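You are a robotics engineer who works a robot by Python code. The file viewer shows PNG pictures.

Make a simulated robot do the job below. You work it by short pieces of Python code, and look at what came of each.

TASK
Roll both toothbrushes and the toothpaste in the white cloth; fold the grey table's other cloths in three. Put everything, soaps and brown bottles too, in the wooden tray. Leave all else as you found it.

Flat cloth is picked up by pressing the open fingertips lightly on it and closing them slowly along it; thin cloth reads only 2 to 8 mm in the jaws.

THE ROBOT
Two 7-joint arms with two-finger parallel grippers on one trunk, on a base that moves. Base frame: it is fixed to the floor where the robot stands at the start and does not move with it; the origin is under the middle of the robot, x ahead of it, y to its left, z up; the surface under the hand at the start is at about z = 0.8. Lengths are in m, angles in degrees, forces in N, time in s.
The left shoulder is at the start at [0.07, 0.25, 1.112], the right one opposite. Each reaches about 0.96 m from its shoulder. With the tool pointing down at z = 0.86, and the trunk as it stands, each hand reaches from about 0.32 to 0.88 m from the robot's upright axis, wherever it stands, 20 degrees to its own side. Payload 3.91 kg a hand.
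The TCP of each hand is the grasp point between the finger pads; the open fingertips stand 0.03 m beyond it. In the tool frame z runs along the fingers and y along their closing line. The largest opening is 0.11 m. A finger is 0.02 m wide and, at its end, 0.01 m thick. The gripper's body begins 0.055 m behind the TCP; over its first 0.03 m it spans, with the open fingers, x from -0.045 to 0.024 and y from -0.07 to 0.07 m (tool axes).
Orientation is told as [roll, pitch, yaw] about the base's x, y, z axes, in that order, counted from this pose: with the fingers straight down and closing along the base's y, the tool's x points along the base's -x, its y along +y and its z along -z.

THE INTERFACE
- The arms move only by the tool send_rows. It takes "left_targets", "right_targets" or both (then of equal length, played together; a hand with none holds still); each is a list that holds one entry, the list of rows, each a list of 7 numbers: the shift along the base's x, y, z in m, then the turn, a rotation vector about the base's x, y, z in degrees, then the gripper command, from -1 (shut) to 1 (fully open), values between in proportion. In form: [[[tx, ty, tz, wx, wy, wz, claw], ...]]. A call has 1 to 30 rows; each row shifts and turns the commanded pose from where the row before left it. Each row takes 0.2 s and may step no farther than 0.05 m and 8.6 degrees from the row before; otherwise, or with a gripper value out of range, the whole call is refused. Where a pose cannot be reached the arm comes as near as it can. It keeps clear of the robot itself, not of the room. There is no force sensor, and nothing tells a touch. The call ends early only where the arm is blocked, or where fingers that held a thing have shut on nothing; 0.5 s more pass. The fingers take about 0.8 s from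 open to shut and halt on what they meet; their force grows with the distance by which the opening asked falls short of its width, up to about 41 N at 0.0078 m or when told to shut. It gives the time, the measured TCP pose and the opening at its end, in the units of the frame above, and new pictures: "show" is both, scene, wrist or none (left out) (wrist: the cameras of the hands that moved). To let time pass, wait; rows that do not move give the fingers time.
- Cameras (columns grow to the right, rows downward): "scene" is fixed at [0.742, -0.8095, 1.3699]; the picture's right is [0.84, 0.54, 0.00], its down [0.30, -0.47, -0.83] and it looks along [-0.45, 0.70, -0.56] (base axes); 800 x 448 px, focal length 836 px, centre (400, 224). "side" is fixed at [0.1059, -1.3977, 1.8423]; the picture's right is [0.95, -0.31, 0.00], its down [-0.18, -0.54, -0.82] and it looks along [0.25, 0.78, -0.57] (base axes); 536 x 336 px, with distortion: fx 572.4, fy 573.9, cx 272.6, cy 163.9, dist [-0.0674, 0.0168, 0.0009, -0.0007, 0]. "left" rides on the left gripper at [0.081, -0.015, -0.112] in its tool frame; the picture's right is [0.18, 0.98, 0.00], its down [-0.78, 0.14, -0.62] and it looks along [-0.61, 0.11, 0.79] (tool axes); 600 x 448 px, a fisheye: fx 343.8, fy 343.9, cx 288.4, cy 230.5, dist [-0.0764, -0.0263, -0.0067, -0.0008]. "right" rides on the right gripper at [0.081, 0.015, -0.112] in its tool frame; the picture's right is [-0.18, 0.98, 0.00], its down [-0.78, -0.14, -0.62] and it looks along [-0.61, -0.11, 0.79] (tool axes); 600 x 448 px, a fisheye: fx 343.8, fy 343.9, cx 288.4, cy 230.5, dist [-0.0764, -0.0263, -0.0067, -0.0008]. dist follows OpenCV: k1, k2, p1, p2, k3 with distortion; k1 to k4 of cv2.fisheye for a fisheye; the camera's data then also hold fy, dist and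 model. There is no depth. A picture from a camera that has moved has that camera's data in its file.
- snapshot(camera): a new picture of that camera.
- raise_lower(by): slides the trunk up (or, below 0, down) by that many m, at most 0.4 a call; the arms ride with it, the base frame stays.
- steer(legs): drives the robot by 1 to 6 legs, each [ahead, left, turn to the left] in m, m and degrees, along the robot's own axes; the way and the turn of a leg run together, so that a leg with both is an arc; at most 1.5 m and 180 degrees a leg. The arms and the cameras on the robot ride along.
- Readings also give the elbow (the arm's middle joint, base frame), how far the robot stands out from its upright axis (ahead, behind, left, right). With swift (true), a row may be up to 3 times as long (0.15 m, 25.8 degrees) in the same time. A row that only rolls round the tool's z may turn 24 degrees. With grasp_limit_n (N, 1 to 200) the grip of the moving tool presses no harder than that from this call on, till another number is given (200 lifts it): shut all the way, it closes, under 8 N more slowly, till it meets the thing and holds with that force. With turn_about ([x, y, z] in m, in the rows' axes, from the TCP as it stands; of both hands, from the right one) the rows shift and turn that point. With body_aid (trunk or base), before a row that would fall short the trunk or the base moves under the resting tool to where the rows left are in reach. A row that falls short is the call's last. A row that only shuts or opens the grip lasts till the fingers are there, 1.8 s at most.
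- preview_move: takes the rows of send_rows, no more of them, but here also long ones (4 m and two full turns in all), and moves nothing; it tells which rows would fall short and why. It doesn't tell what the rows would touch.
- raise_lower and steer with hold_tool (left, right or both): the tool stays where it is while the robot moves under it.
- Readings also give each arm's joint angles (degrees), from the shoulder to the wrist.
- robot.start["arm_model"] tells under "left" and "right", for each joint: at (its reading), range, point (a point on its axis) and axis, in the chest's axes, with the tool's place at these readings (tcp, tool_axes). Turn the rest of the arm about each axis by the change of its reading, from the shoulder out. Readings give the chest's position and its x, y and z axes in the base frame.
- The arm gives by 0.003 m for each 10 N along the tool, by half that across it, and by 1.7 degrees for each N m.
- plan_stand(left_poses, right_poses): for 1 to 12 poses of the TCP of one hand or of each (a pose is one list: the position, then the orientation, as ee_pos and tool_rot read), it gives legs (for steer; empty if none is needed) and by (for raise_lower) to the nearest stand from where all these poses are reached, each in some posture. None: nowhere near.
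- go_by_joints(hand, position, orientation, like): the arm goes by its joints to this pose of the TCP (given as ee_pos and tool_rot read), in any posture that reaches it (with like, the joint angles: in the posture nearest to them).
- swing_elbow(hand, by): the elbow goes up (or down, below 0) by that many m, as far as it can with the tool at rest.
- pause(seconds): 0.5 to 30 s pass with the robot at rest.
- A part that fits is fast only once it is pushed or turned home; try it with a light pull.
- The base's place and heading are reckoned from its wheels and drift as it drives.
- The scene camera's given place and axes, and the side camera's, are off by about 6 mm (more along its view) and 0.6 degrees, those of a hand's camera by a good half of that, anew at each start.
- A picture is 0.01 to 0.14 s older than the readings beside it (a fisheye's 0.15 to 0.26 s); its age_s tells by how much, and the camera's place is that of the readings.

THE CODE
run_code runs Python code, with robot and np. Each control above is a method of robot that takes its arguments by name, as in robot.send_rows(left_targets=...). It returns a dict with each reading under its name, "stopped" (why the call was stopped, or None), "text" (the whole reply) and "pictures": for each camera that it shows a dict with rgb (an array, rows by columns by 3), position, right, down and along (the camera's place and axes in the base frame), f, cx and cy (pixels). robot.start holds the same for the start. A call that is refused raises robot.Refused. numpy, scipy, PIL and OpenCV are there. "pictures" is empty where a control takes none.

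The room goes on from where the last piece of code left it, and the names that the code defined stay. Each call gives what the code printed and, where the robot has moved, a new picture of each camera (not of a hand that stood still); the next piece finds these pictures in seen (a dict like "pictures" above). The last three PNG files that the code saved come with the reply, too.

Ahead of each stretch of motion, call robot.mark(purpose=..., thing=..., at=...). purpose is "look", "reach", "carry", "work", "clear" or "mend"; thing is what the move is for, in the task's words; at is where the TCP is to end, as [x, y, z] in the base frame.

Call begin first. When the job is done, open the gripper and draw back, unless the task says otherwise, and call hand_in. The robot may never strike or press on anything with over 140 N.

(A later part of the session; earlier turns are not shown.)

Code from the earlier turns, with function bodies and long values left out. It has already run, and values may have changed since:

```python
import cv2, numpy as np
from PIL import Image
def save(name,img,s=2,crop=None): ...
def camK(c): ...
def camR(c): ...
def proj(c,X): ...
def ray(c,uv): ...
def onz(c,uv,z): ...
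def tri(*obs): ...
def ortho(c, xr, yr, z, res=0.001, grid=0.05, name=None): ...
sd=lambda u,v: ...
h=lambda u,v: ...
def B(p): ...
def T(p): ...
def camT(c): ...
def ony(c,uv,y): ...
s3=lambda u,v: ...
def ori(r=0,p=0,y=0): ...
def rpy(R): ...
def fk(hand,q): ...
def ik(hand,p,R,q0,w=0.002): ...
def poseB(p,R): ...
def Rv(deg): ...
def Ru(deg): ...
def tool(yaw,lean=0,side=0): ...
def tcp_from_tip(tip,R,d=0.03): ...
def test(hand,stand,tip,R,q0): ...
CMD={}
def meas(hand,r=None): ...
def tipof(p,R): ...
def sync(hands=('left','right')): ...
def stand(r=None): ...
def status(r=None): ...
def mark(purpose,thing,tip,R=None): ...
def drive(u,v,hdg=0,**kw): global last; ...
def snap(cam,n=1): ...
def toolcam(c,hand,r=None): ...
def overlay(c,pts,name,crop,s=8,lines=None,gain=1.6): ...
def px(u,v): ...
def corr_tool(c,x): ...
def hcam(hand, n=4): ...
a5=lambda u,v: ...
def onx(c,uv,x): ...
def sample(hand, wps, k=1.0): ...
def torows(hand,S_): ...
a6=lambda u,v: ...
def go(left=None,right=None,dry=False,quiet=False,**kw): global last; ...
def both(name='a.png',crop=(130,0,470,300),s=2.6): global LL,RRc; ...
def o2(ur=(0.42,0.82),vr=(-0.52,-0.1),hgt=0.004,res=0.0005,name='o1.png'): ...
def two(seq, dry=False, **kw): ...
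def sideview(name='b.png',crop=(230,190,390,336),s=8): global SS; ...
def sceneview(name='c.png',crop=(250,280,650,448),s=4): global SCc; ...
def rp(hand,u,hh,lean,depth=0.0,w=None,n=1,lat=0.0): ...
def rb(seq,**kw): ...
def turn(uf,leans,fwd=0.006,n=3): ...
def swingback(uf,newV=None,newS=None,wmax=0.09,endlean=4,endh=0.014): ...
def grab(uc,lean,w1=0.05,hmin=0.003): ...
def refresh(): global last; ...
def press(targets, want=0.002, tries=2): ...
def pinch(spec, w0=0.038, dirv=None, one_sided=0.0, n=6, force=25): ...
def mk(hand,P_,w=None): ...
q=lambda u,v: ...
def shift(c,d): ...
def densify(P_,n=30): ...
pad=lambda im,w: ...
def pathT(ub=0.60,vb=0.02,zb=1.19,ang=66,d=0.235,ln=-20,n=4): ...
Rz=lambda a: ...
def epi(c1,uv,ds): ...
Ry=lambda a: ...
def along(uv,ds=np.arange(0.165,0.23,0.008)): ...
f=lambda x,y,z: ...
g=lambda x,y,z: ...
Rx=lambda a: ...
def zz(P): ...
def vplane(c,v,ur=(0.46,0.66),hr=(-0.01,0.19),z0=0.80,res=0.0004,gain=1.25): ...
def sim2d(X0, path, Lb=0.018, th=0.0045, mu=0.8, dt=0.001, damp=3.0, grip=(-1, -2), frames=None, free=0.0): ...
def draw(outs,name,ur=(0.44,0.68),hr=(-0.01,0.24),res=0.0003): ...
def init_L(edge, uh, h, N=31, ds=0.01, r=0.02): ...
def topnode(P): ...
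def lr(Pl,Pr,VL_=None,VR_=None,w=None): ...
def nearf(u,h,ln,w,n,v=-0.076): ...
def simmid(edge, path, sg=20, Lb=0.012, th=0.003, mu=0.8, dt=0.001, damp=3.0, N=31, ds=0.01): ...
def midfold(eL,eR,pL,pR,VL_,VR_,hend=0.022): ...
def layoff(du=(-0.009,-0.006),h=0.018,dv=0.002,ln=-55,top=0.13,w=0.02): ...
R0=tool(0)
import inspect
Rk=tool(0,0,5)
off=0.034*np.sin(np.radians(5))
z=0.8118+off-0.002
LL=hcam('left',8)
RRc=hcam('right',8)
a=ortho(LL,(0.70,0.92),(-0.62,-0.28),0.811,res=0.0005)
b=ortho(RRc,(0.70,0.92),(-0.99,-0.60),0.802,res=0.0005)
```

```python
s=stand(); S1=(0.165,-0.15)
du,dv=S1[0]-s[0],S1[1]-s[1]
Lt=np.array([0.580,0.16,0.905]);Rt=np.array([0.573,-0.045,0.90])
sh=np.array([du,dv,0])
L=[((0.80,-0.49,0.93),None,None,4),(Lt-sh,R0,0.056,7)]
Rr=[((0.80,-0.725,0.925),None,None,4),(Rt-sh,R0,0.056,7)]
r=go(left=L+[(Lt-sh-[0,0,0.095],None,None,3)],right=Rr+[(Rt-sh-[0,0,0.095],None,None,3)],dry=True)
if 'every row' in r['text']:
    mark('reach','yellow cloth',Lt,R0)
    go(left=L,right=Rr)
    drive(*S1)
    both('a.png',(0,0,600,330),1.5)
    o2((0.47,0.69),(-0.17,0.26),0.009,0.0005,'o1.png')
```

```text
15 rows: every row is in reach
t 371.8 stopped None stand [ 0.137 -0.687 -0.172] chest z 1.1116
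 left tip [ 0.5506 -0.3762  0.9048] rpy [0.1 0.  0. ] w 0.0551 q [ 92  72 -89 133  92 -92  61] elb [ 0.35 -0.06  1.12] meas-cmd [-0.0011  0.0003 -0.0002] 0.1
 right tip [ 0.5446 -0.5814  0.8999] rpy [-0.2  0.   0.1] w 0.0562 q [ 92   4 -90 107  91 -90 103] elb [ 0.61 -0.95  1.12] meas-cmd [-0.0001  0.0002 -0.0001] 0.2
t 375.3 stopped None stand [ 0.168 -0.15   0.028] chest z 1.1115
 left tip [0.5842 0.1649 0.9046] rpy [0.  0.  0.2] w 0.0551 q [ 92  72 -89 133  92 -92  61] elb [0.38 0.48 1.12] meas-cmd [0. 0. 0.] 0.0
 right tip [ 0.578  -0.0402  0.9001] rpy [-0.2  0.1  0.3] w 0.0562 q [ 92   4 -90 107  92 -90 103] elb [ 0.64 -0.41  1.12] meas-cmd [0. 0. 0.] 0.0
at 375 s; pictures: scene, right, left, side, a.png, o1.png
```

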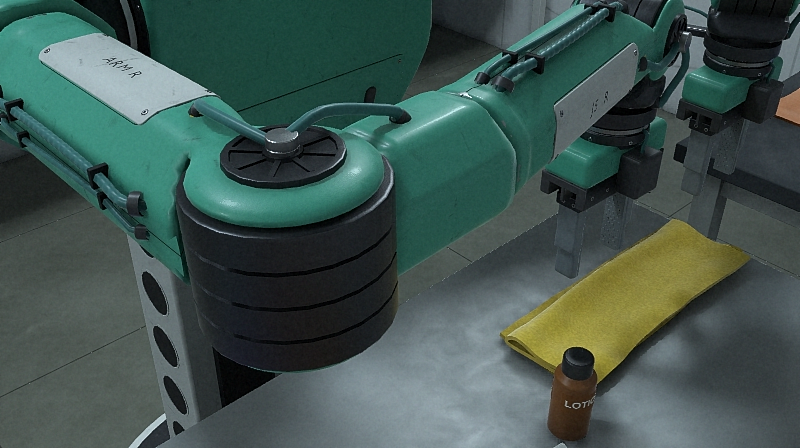

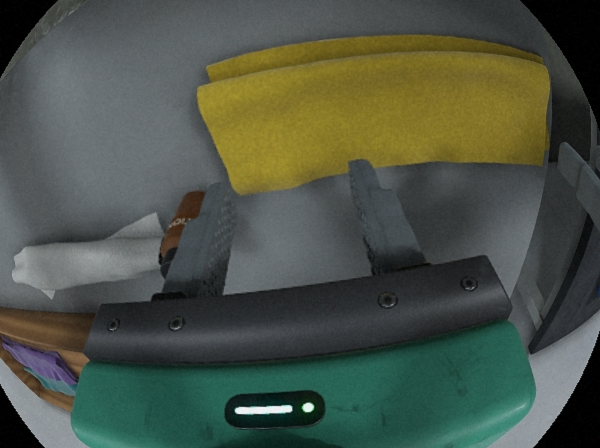

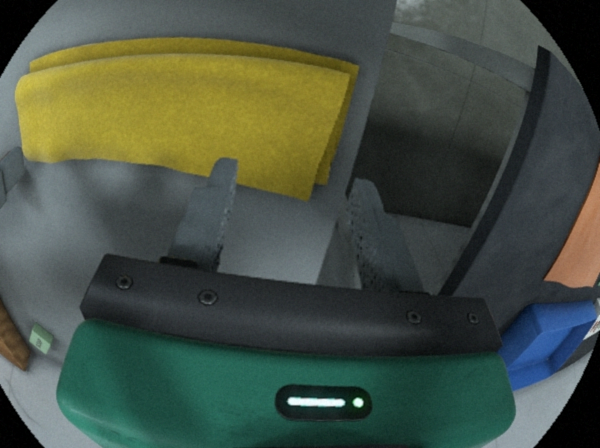

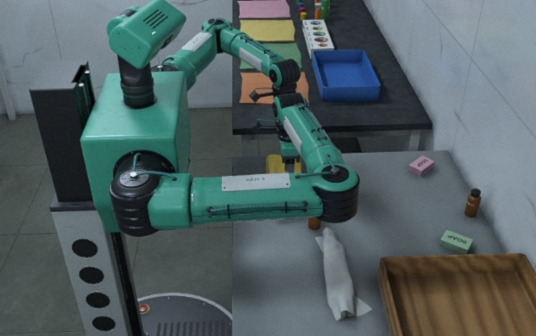

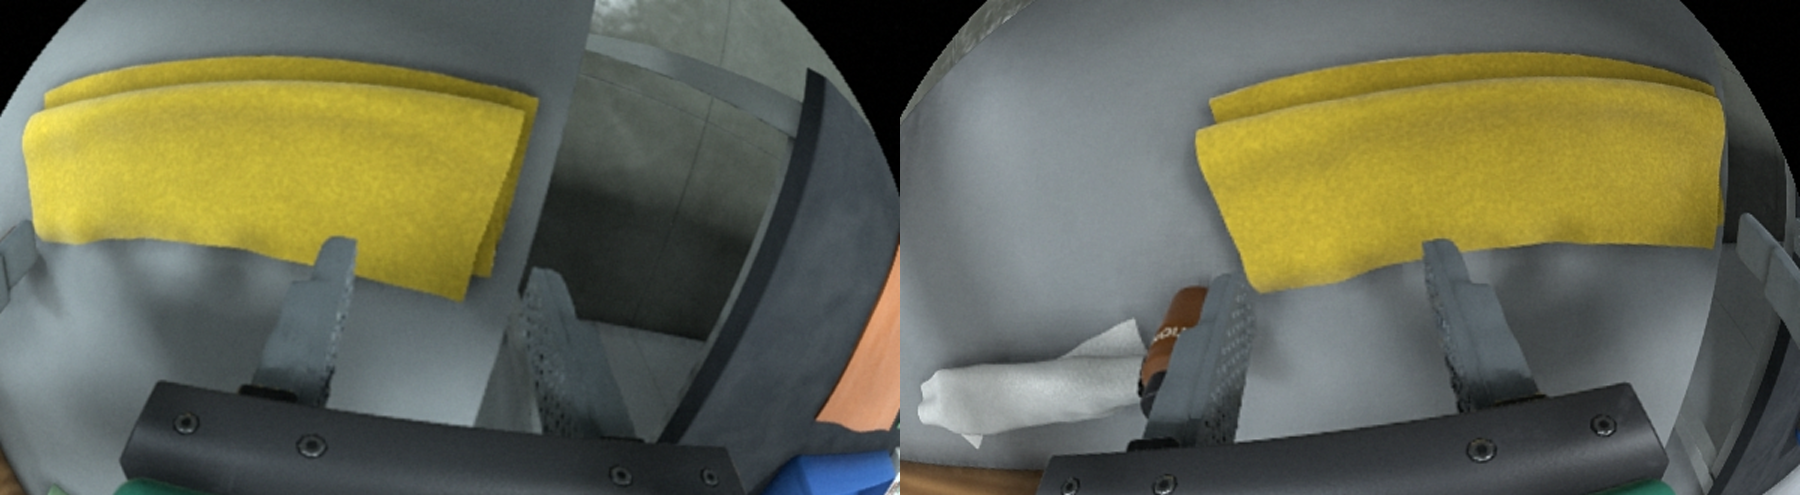

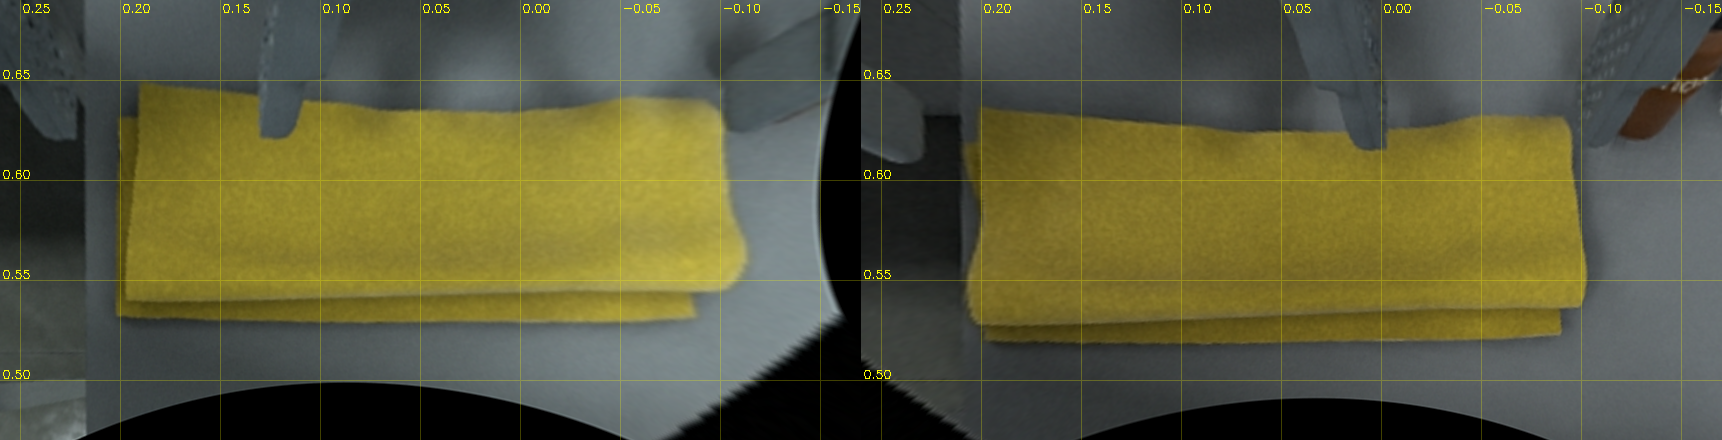

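```python
Rl=tool(0,0,-1.5)
mark('reach','yellow cloth',(0.587,0.161,0.8095),Rl)
go(left=[((0.587,0.161,0.825),Rl,0.056,4),((0.587,0.161,0.8095),None,None,3)],right=[((0.578,-0.025,0.838),R0,0.056,7)])
both('a.png',(100,0,500,300),2.2)
```

```text
t 377.2 stopped None stand [ 0.168 -0.15   0.028] chest z 1.1116
 left tip [0.5872 0.1604 0.8122] rpy [-1.2 -0.2 -0.2] w 0.0551 q [ 81  71 -94 131  80 -81  60] elb [0.39 0.47 1.09] meas-cmd [ 0.0001 -0.0008  0.0027] 0.4
 right tip [ 0.5781 -0.0257  0.8383] rpy [-0.1  0.1  0.3] w 0.0562 q [ 86   2 -95 104  85 -86 103] elb [ 0.64 -0.39  1.09] meas-cmd [ 0.0001 -0.0006  0.0003] 0.4
at 377 s; pictures: scene, right, left, side, a.png
```

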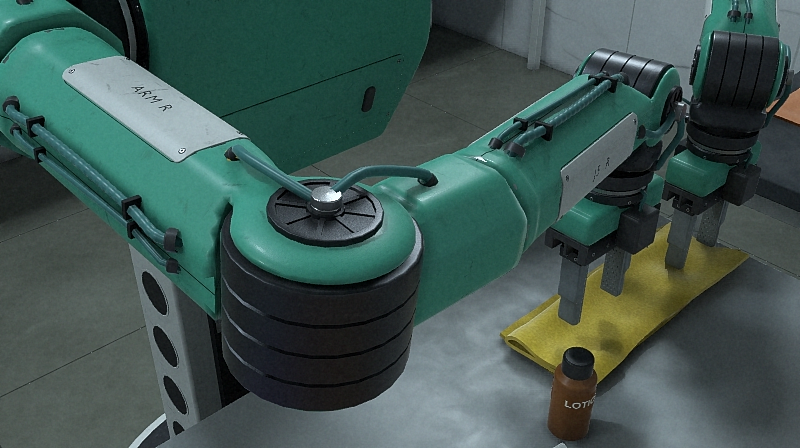

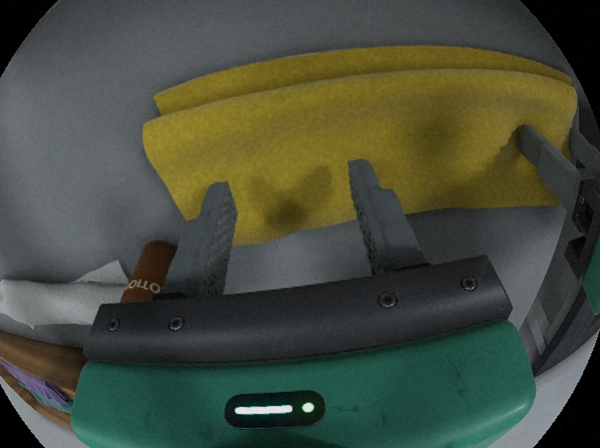

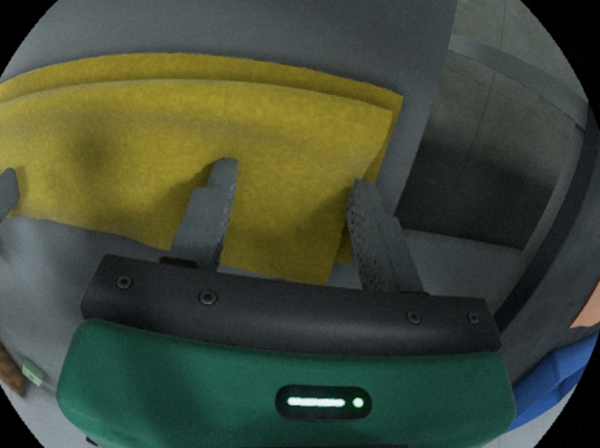

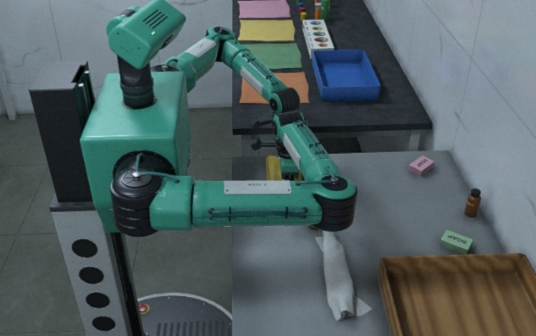

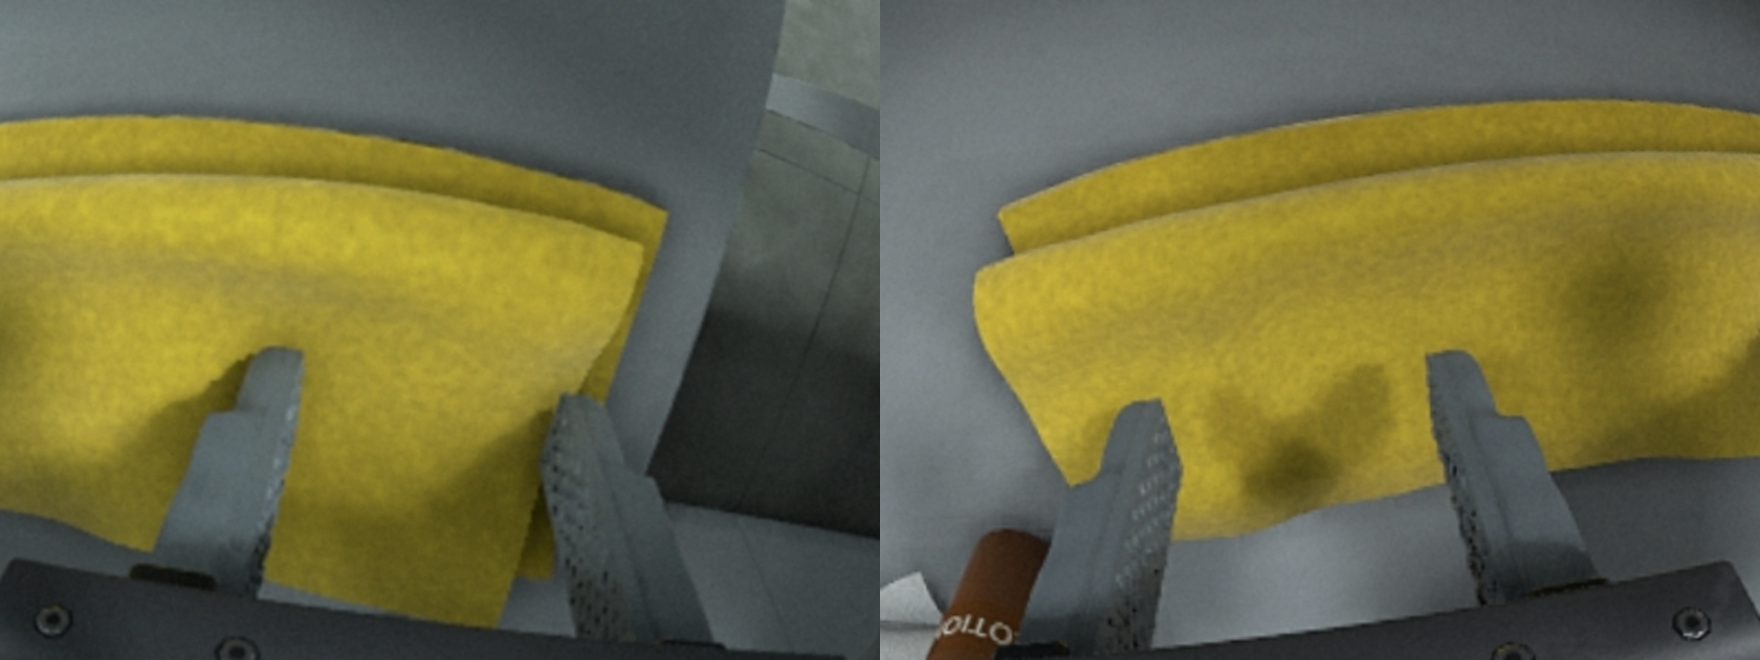

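```python
go(left=[((0.587,0.161,0.809),None,0.02,6),(None,None,0.0,2)],grasp_limit_n=25)
both('a.png',(100,0,500,300),2.2)
o2((0.49,0.67),(-0.17,0.26),0.009,0.0005,'o1.png')
```

```text
t 380.6 stopped None stand [ 0.168 -0.15   0.028] chest z 1.1116
 left tip [0.5872 0.1597 0.8121] rpy [-1.7 -0.1 -0.1] w 0.0125 q [ 80  71 -94 131  80 -81  60] elb [0.38 0.47 1.09] meas-cmd [ 0.0001 -0.0012  0.0031] 0.2
 right tip [ 0.5781 -0.0258  0.8386] rpy [-0.1  0.1  0.3] w 0.0562 q [ 86   2 -95 104  85 -86 103] elb [ 0.64 -0.39  1.09] meas-cmd [ 0.0001 -0.0007  0.0006] 0.4
at 381 s; pictures: scene, left, side, a.png, o1.png
```

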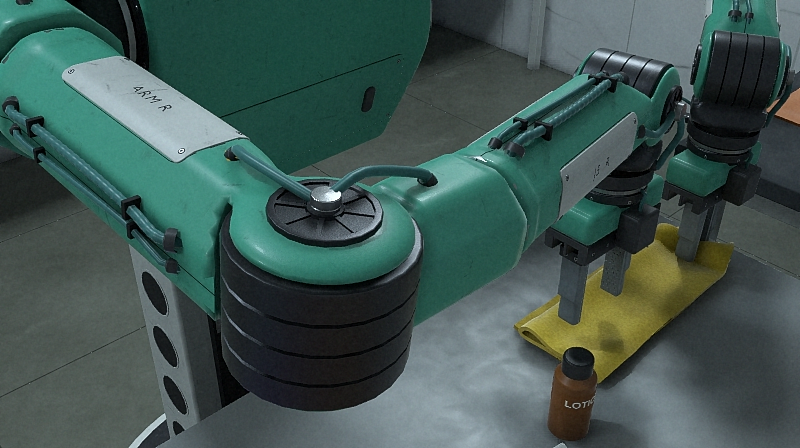

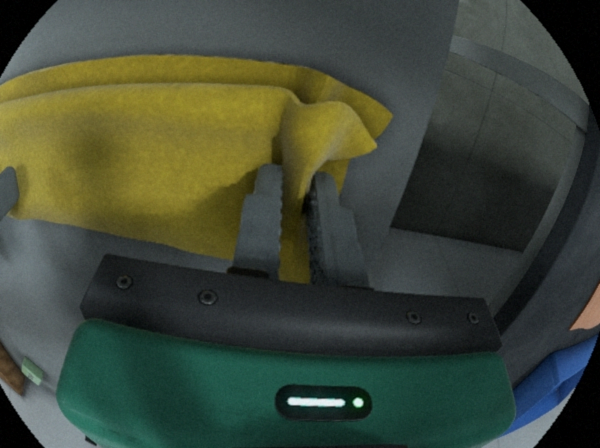

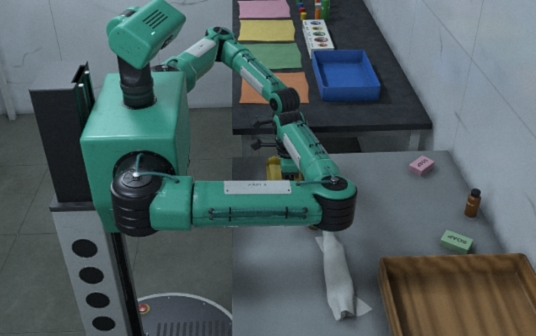

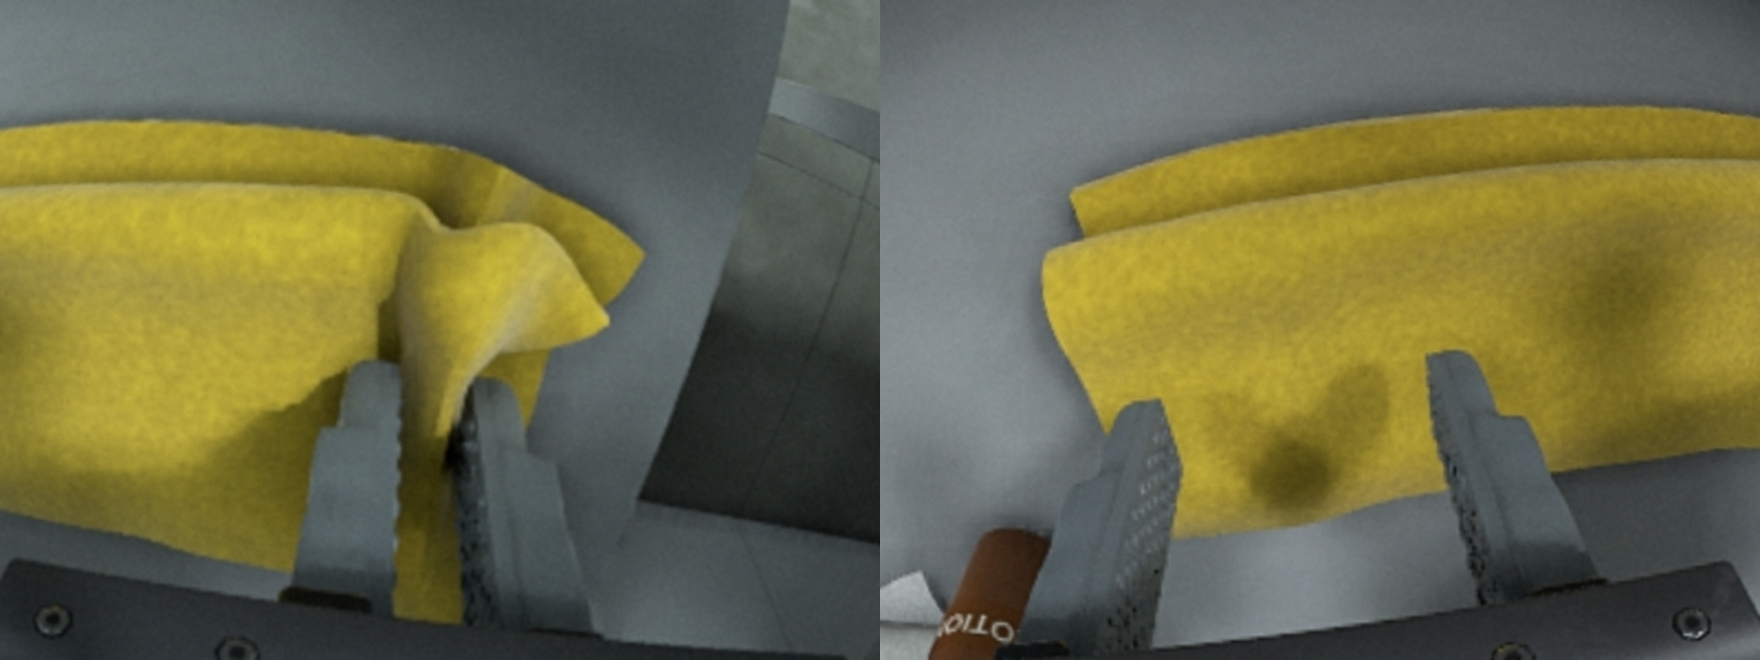

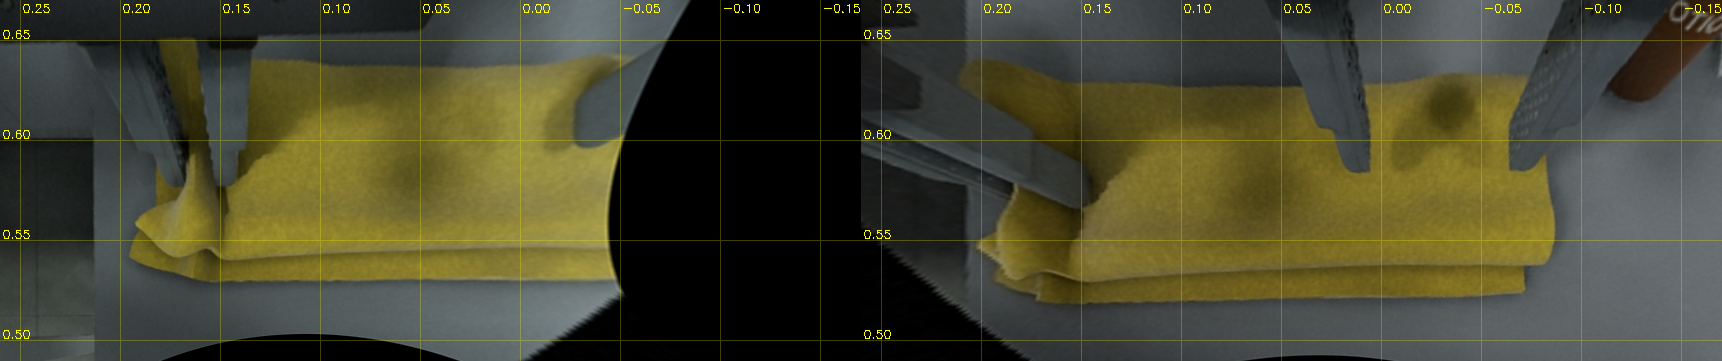

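```python
mark('reach','yellow cloth',(0.578,-0.026,0.8055),R0)
go(left=[((0.587,0.161,0.818),R0,None,4)],right=[((0.578,-0.026,0.816),None,None,2),((0.578,-0.026,0.8062),None,None,2)])
dz=(meas('right')[0]-CMD['right'][0])[2]; print(dz)
if dz>0.002:
    zz=min(0.8062,0.8062+dz-0.0033) if dz<0.0033 else 0.8062+dz-0.0035
    go(left=[((0.587,0.144,0.818),None,None,6),((0.587,0.140,0.818),None,None,2)],right=[((0.578,-0.026,zz),None,0.02,6),(None,None,0.0,2)],grasp_limit_n=25)
both('a.png',(100,0,500,300),2.2)
o2((0.49,0.67),(-0.17,0.26),0.009,0.0005,'o1.png')
```

```text
t 382.5 stopped None stand [ 0.168 -0.15   0.028] chest z 1.1117
 left tip [0.5877 0.1598 0.8185] rpy [-0.2  0.1 -0.3] w 0.0122 q [ 81  70 -93 131  80 -83  61] elb [0.39 0.47 1.09] meas-cmd [ 0.0007 -0.0011  0.0005] 0.4
 right tip [ 0.5786 -0.0261  0.8082] rpy [ 0.   0.  -0.1] w 0.0559 q [ 85   2 -98 104  83 -84 103] elb [ 0.64 -0.39  1.07] meas-cmd [ 0.0006 -0.0001  0.002 ] 0.1
0.0019999999999998908
at 383 s; pictures: scene, right, left, side, a.png, o1.png
```

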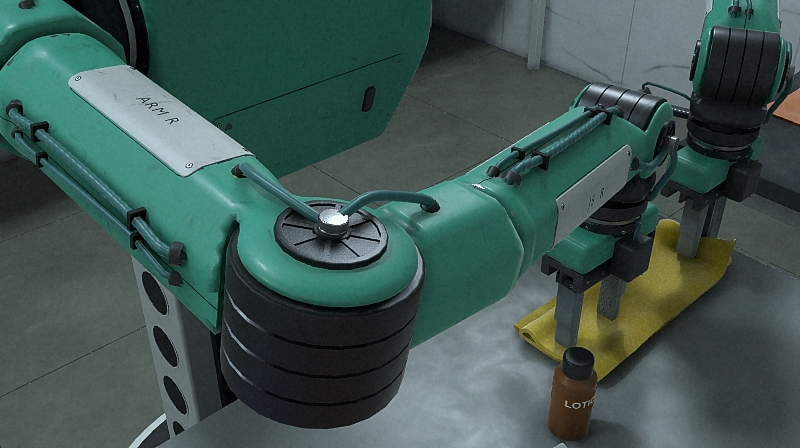

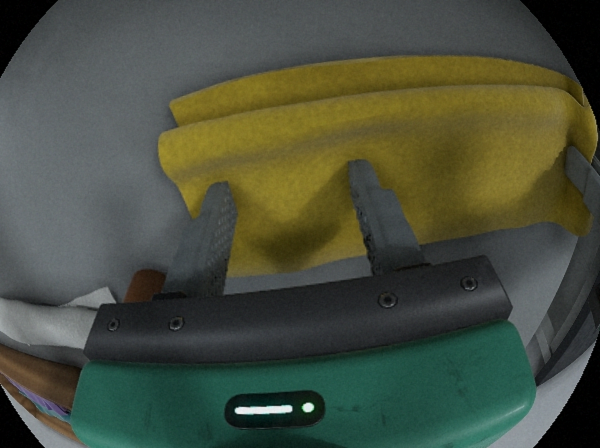

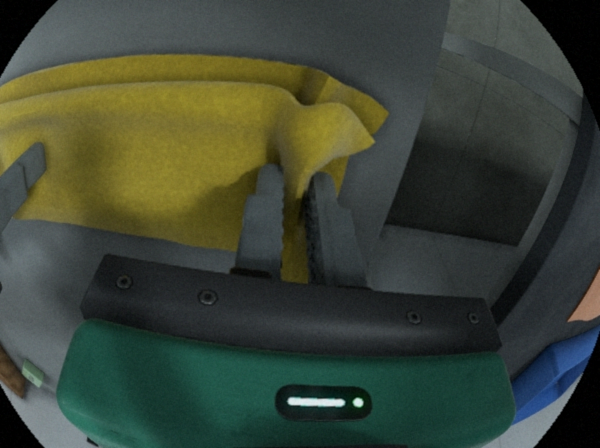

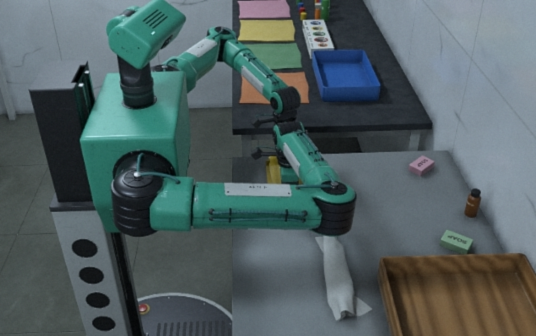

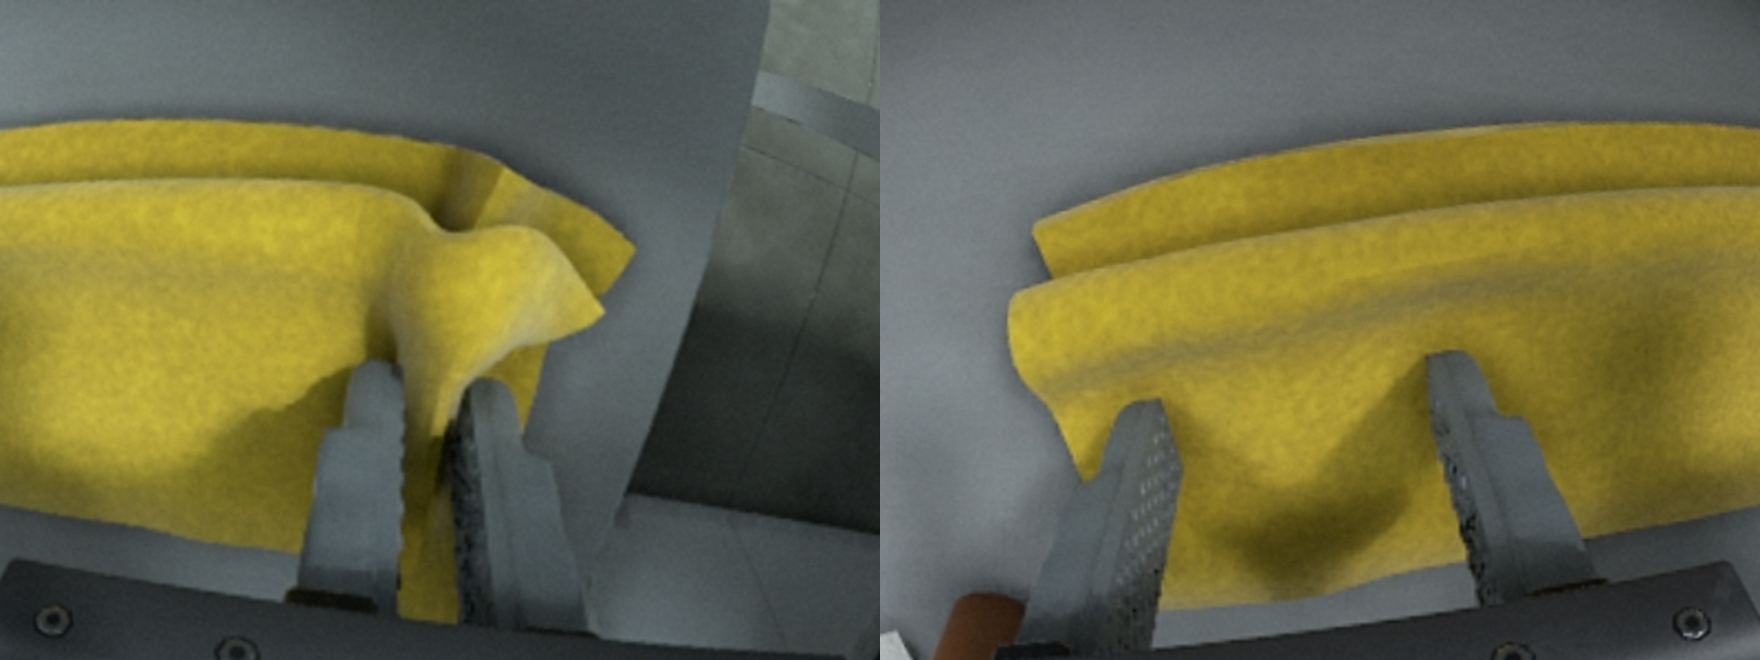

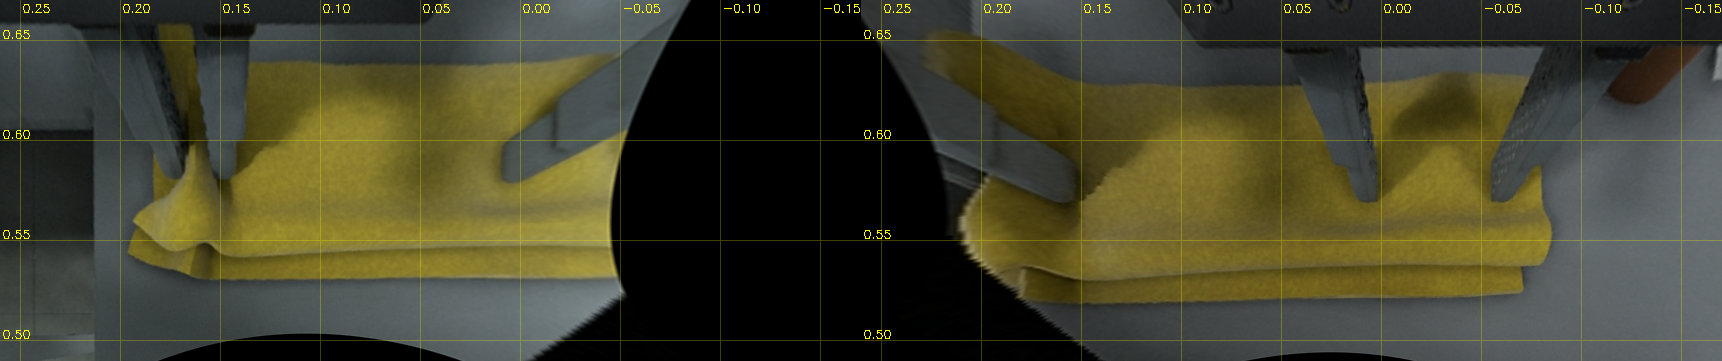

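```python
go(left=[((0.587,0.161,0.818),None,None,1),((0.587,0.144,0.818),None,None,5),((0.587,0.140,0.818),None,None,2)],right=[((0.578,-0.026,0.805),None,0.05,1),(None,None,0.02,5),(None,None,0.0,2)],grasp_limit_n=25)
both('a.png',(100,0,500,300),2.2)
o2((0.49,0.67),(-0.17,0.26),0.009,0.0005,'o1.png')
```

```text
t 384.5 stopped None stand [ 0.168 -0.15   0.028] chest z 1.1121
 left tip [0.5871 0.1389 0.8186] rpy [-0.2  0.  -0.3] w 0.0122 q [ 83  67 -95 131  80 -83  65] elb [0.41 0.46 1.09] meas-cmd [ 0.0001 -0.001   0.0006] 0.3
 right tip [ 0.5782 -0.026   0.8083] rpy [ 0.1 -0.1  0. ] w 0.0151 q [ 85   2 -98 104  83 -84 103] elb [ 0.64 -0.39  1.07] meas-cmd [ 0.0001 -0.      0.0033] 0.1
at 384 s; pictures: scene, right, left, side, a.png, o1.png
```

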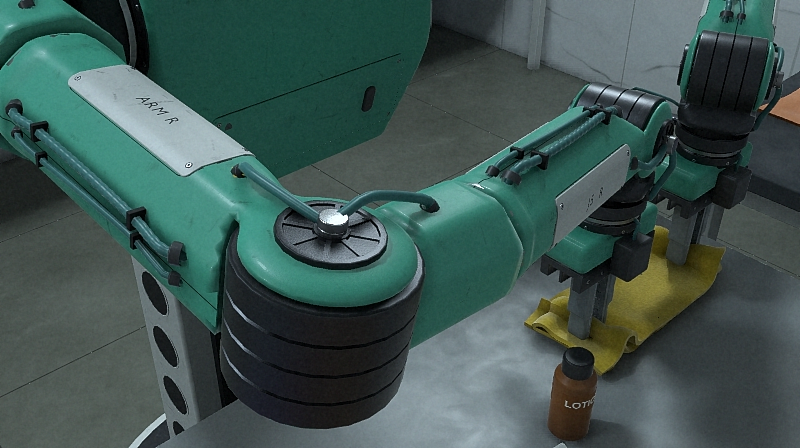

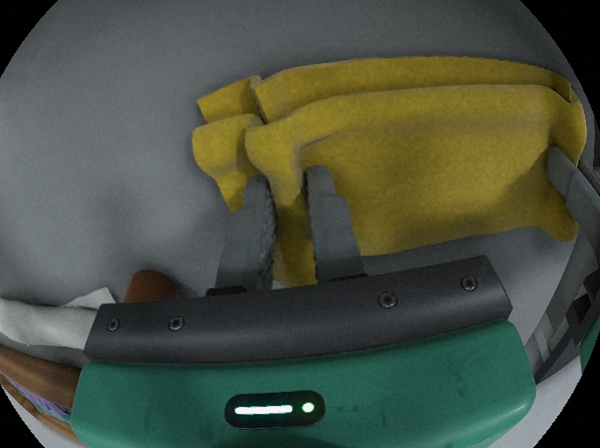

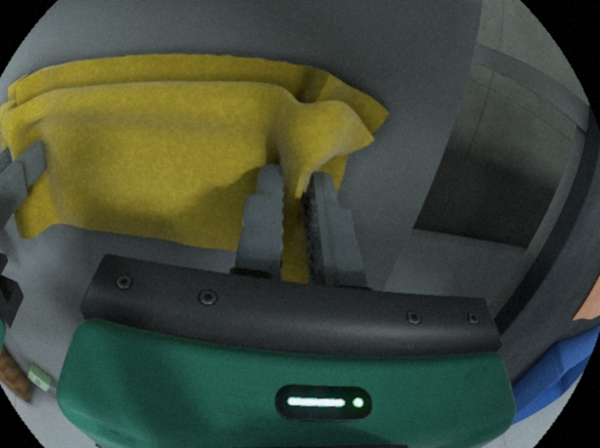

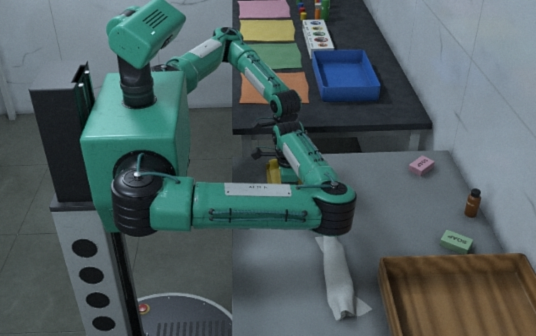

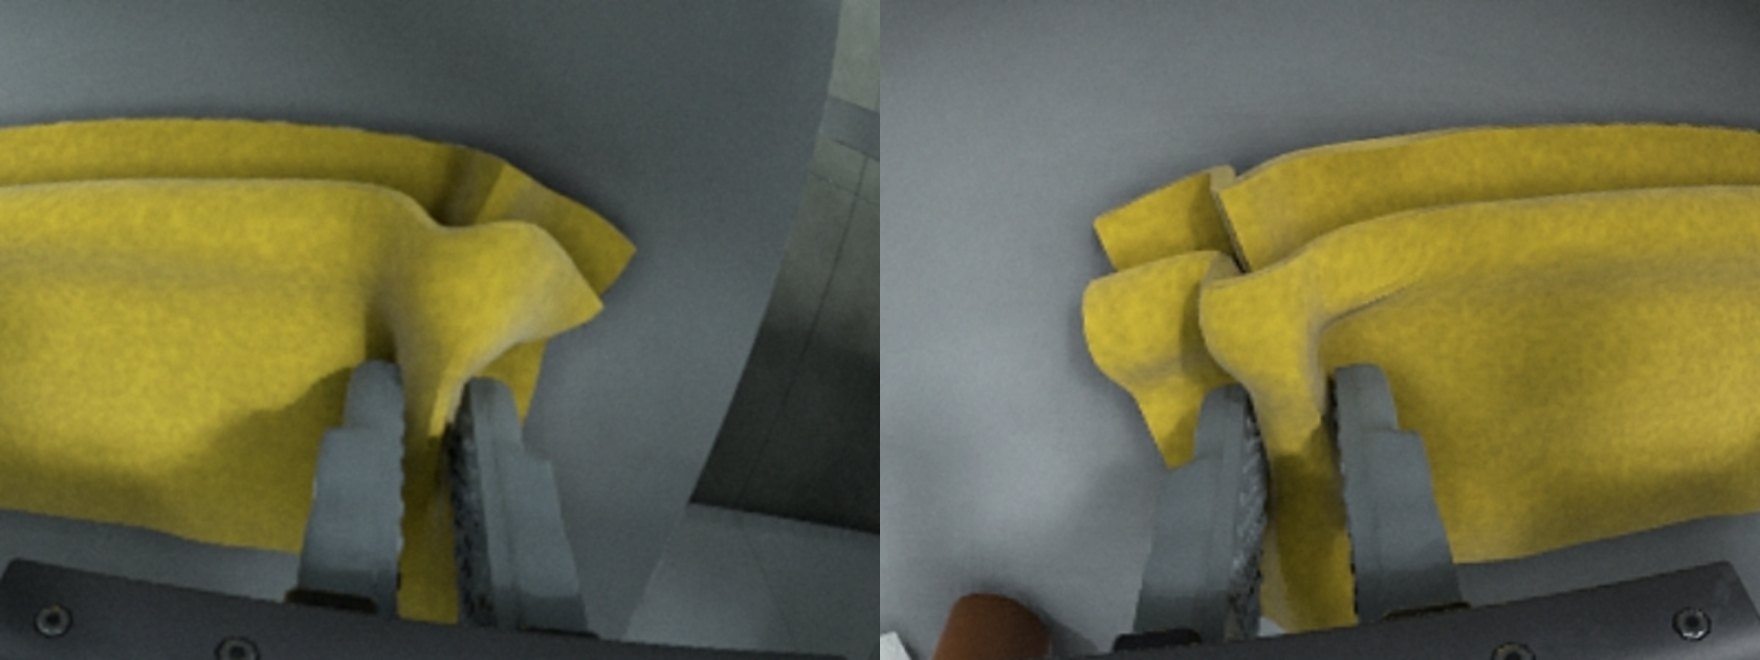

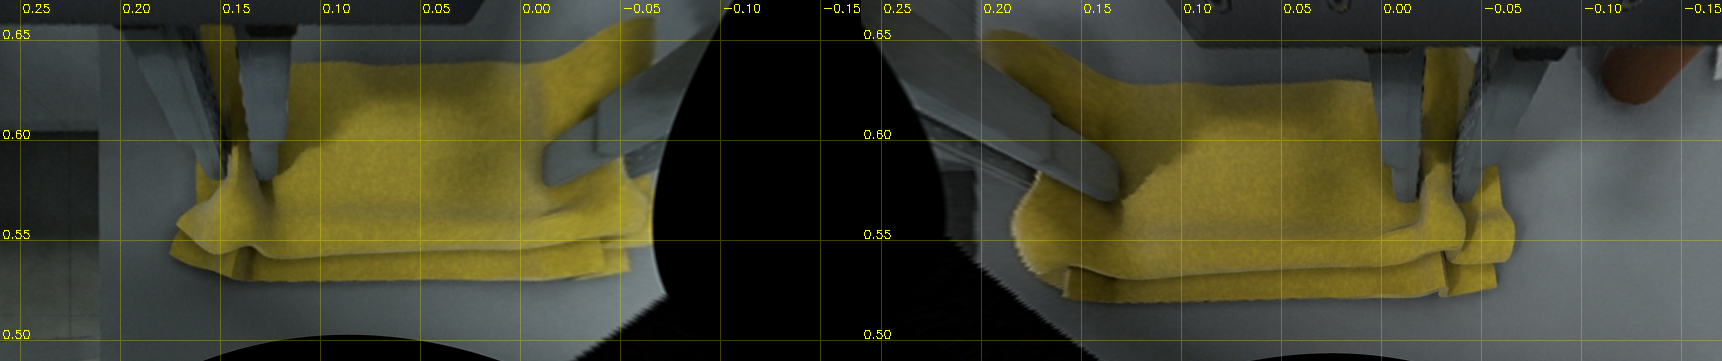

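```python
mark('carry','yellow cloth',(0.834,-0.846,0.812),R0)
go(left=[((0.587,0.138,0.86),None,None,3),((0.60,0.11,0.965),None,None,4)],right=[((0.578,-0.025,0.853),None,None,3),((0.591,-0.053,0.958),None,None,4)])
both('a.png',(60,0,540,300),1.9)
sceneview('sc.png',(400,0,800,448),2)
```

```text
t 386.9 stopped None stand [ 0.168 -0.15   0.028] chest z 1.111
 left tip [0.6006 0.1088 0.9658] rpy [-0.2  0.1 -0.3] w 0.0122 q [ 97  62 -85 130 100 -97  68] elb [0.45 0.44 1.14] meas-cmd [ 0.0006 -0.0011  0.0008] 0.4
 right tip [ 0.5921 -0.0544  0.9579] rpy [-0.1  0.   0. ] w 0.0130 q [ 96   6 -85 106  97 -94 101] elb [ 0.64 -0.42  1.15] meas-cmd [ 0.0011 -0.0014 -0.0001] 0.1
at 387 s; pictures: scene, right, left, side, a.png, sc.png
```

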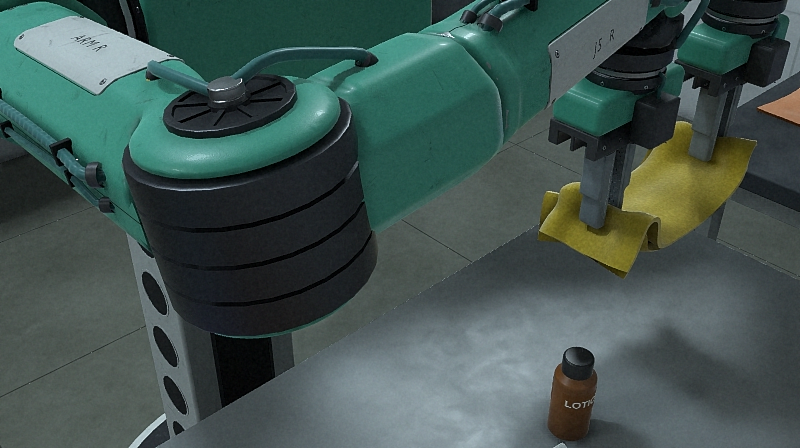

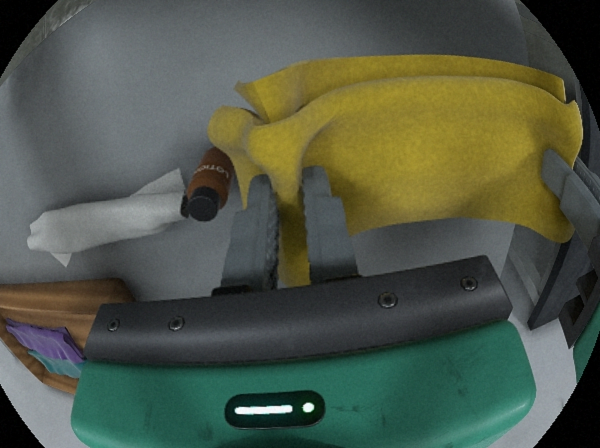

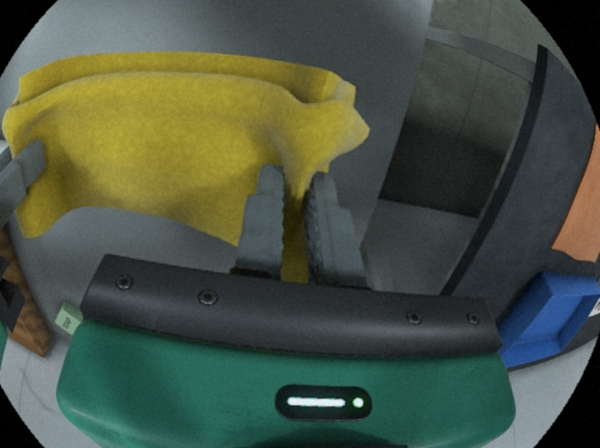

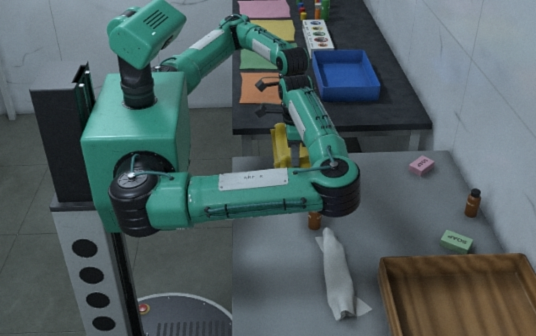

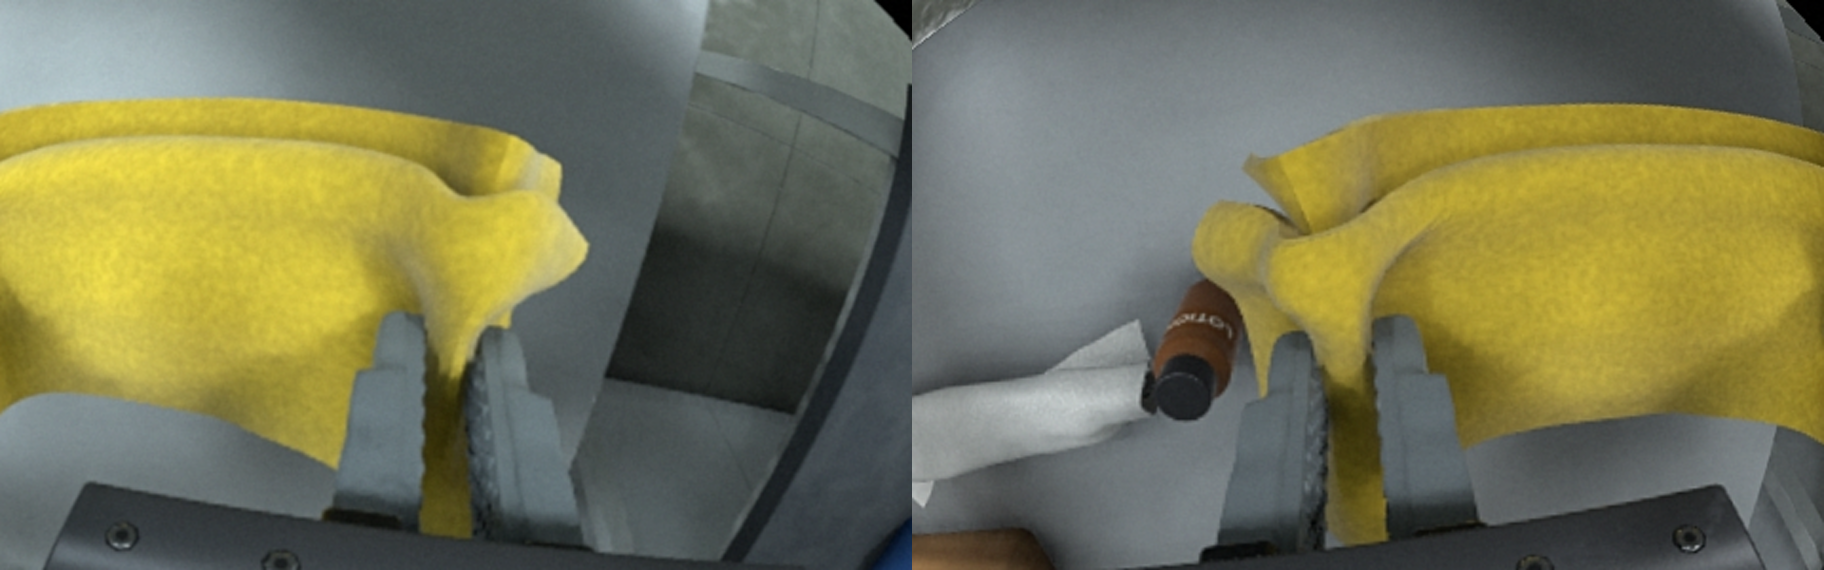

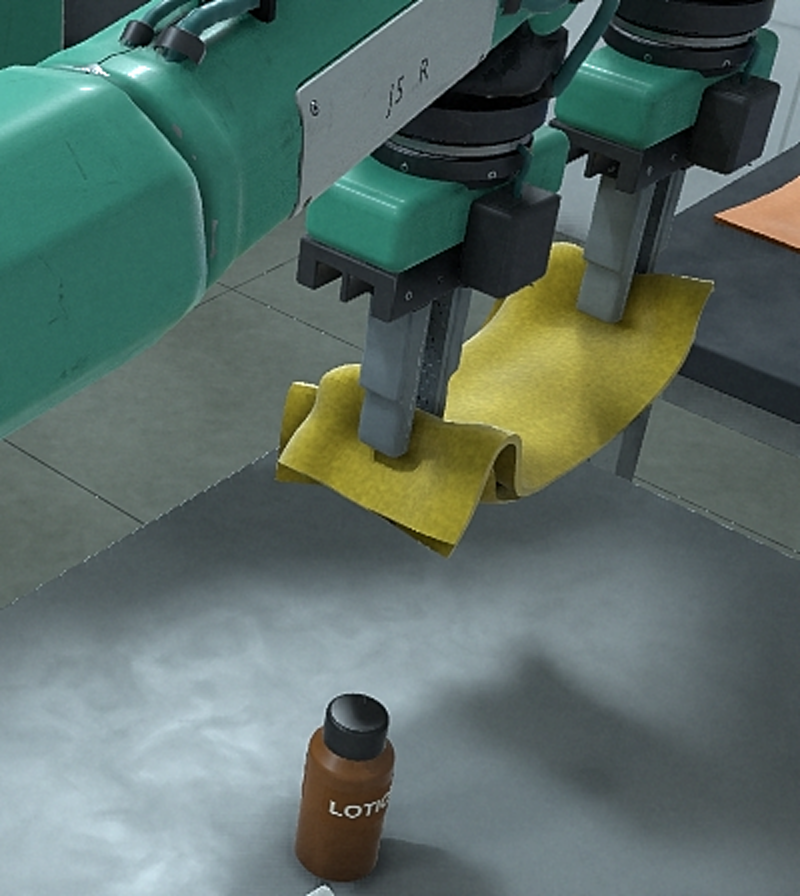

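```python
drive(0.25,-0.55)
L=[((0.80,-0.58,0.955),R0,None,8),((0.855,-0.70,0.895),None,None,5)]
Rr=[((0.791,-0.743,0.947),R0,None,8),((0.846,-0.863,0.887),None,None,5)]
r=go(left=L+[((0.845,-0.69,0.82),None,None,3),((0.80,-0.55,0.82),tool(0,0,5),None,5)],right=Rr+[((0.836,-0.85,0.81),tool(0,0,5),None,3)],dry=True)
if 'every row' in r['text']:
    go(left=L,right=Rr)
    both('a.png',(0,0,600,330),1.5)
    a=ortho(LL,(0.72,1.0),(-0.97,-0.55),0.811,res=0.0005);b=ortho(RRc,(0.72,1.0),(-0.97,-0.55),0.802,res=0.0005)
    Image.fromarray(np.hstack([a,b])).save('o1.png')
```

```text
t 390.0 stopped None stand [ 0.258 -0.557 -0.072] chest z 1.1109
 left tip [ 0.6867 -0.2992  0.9653] rpy [0.2 0.1 0.2] w 0.0122 q [ 98  61 -85 130 100 -97  69] elb [0.53 0.03 1.14] meas-cmd [0. 0. 0.] 0.0
 right tip [ 0.6778 -0.4624  0.958 ] rpy [-0.1  0.   0.1] w 0.0130 q [ 96   6 -85 106  97 -94 101] elb [ 0.72 -0.83  1.15] meas-cmd [0. 0. 0.] 0.0
21 rows: every row is in reach
t 393.7 stopped None stand [ 0.258 -0.557 -0.072] chest z 1.1101
 left tip [ 0.8548 -0.6996  0.8954] rpy [0. 0. 0.] w 0.0122 q [ 92  -3 -91  70  92 -89  73] elb [ 0.72 -0.35  1.12] meas-cmd [-0.0002  0.0004  0.0004] 0.0
 right tip [ 0.8462 -0.8628  0.8876] rpy [ 0.  -0.3  0.1] w 0.0130 q [ 88  54 -87 102  89 -91  47] elb [ 0.58 -1.12  1.1 ] meas-cmd [0.     0.0002 0.0006] 0.3
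at 394 s; pictures: scene, right, left, side, a.png, o1.png
```

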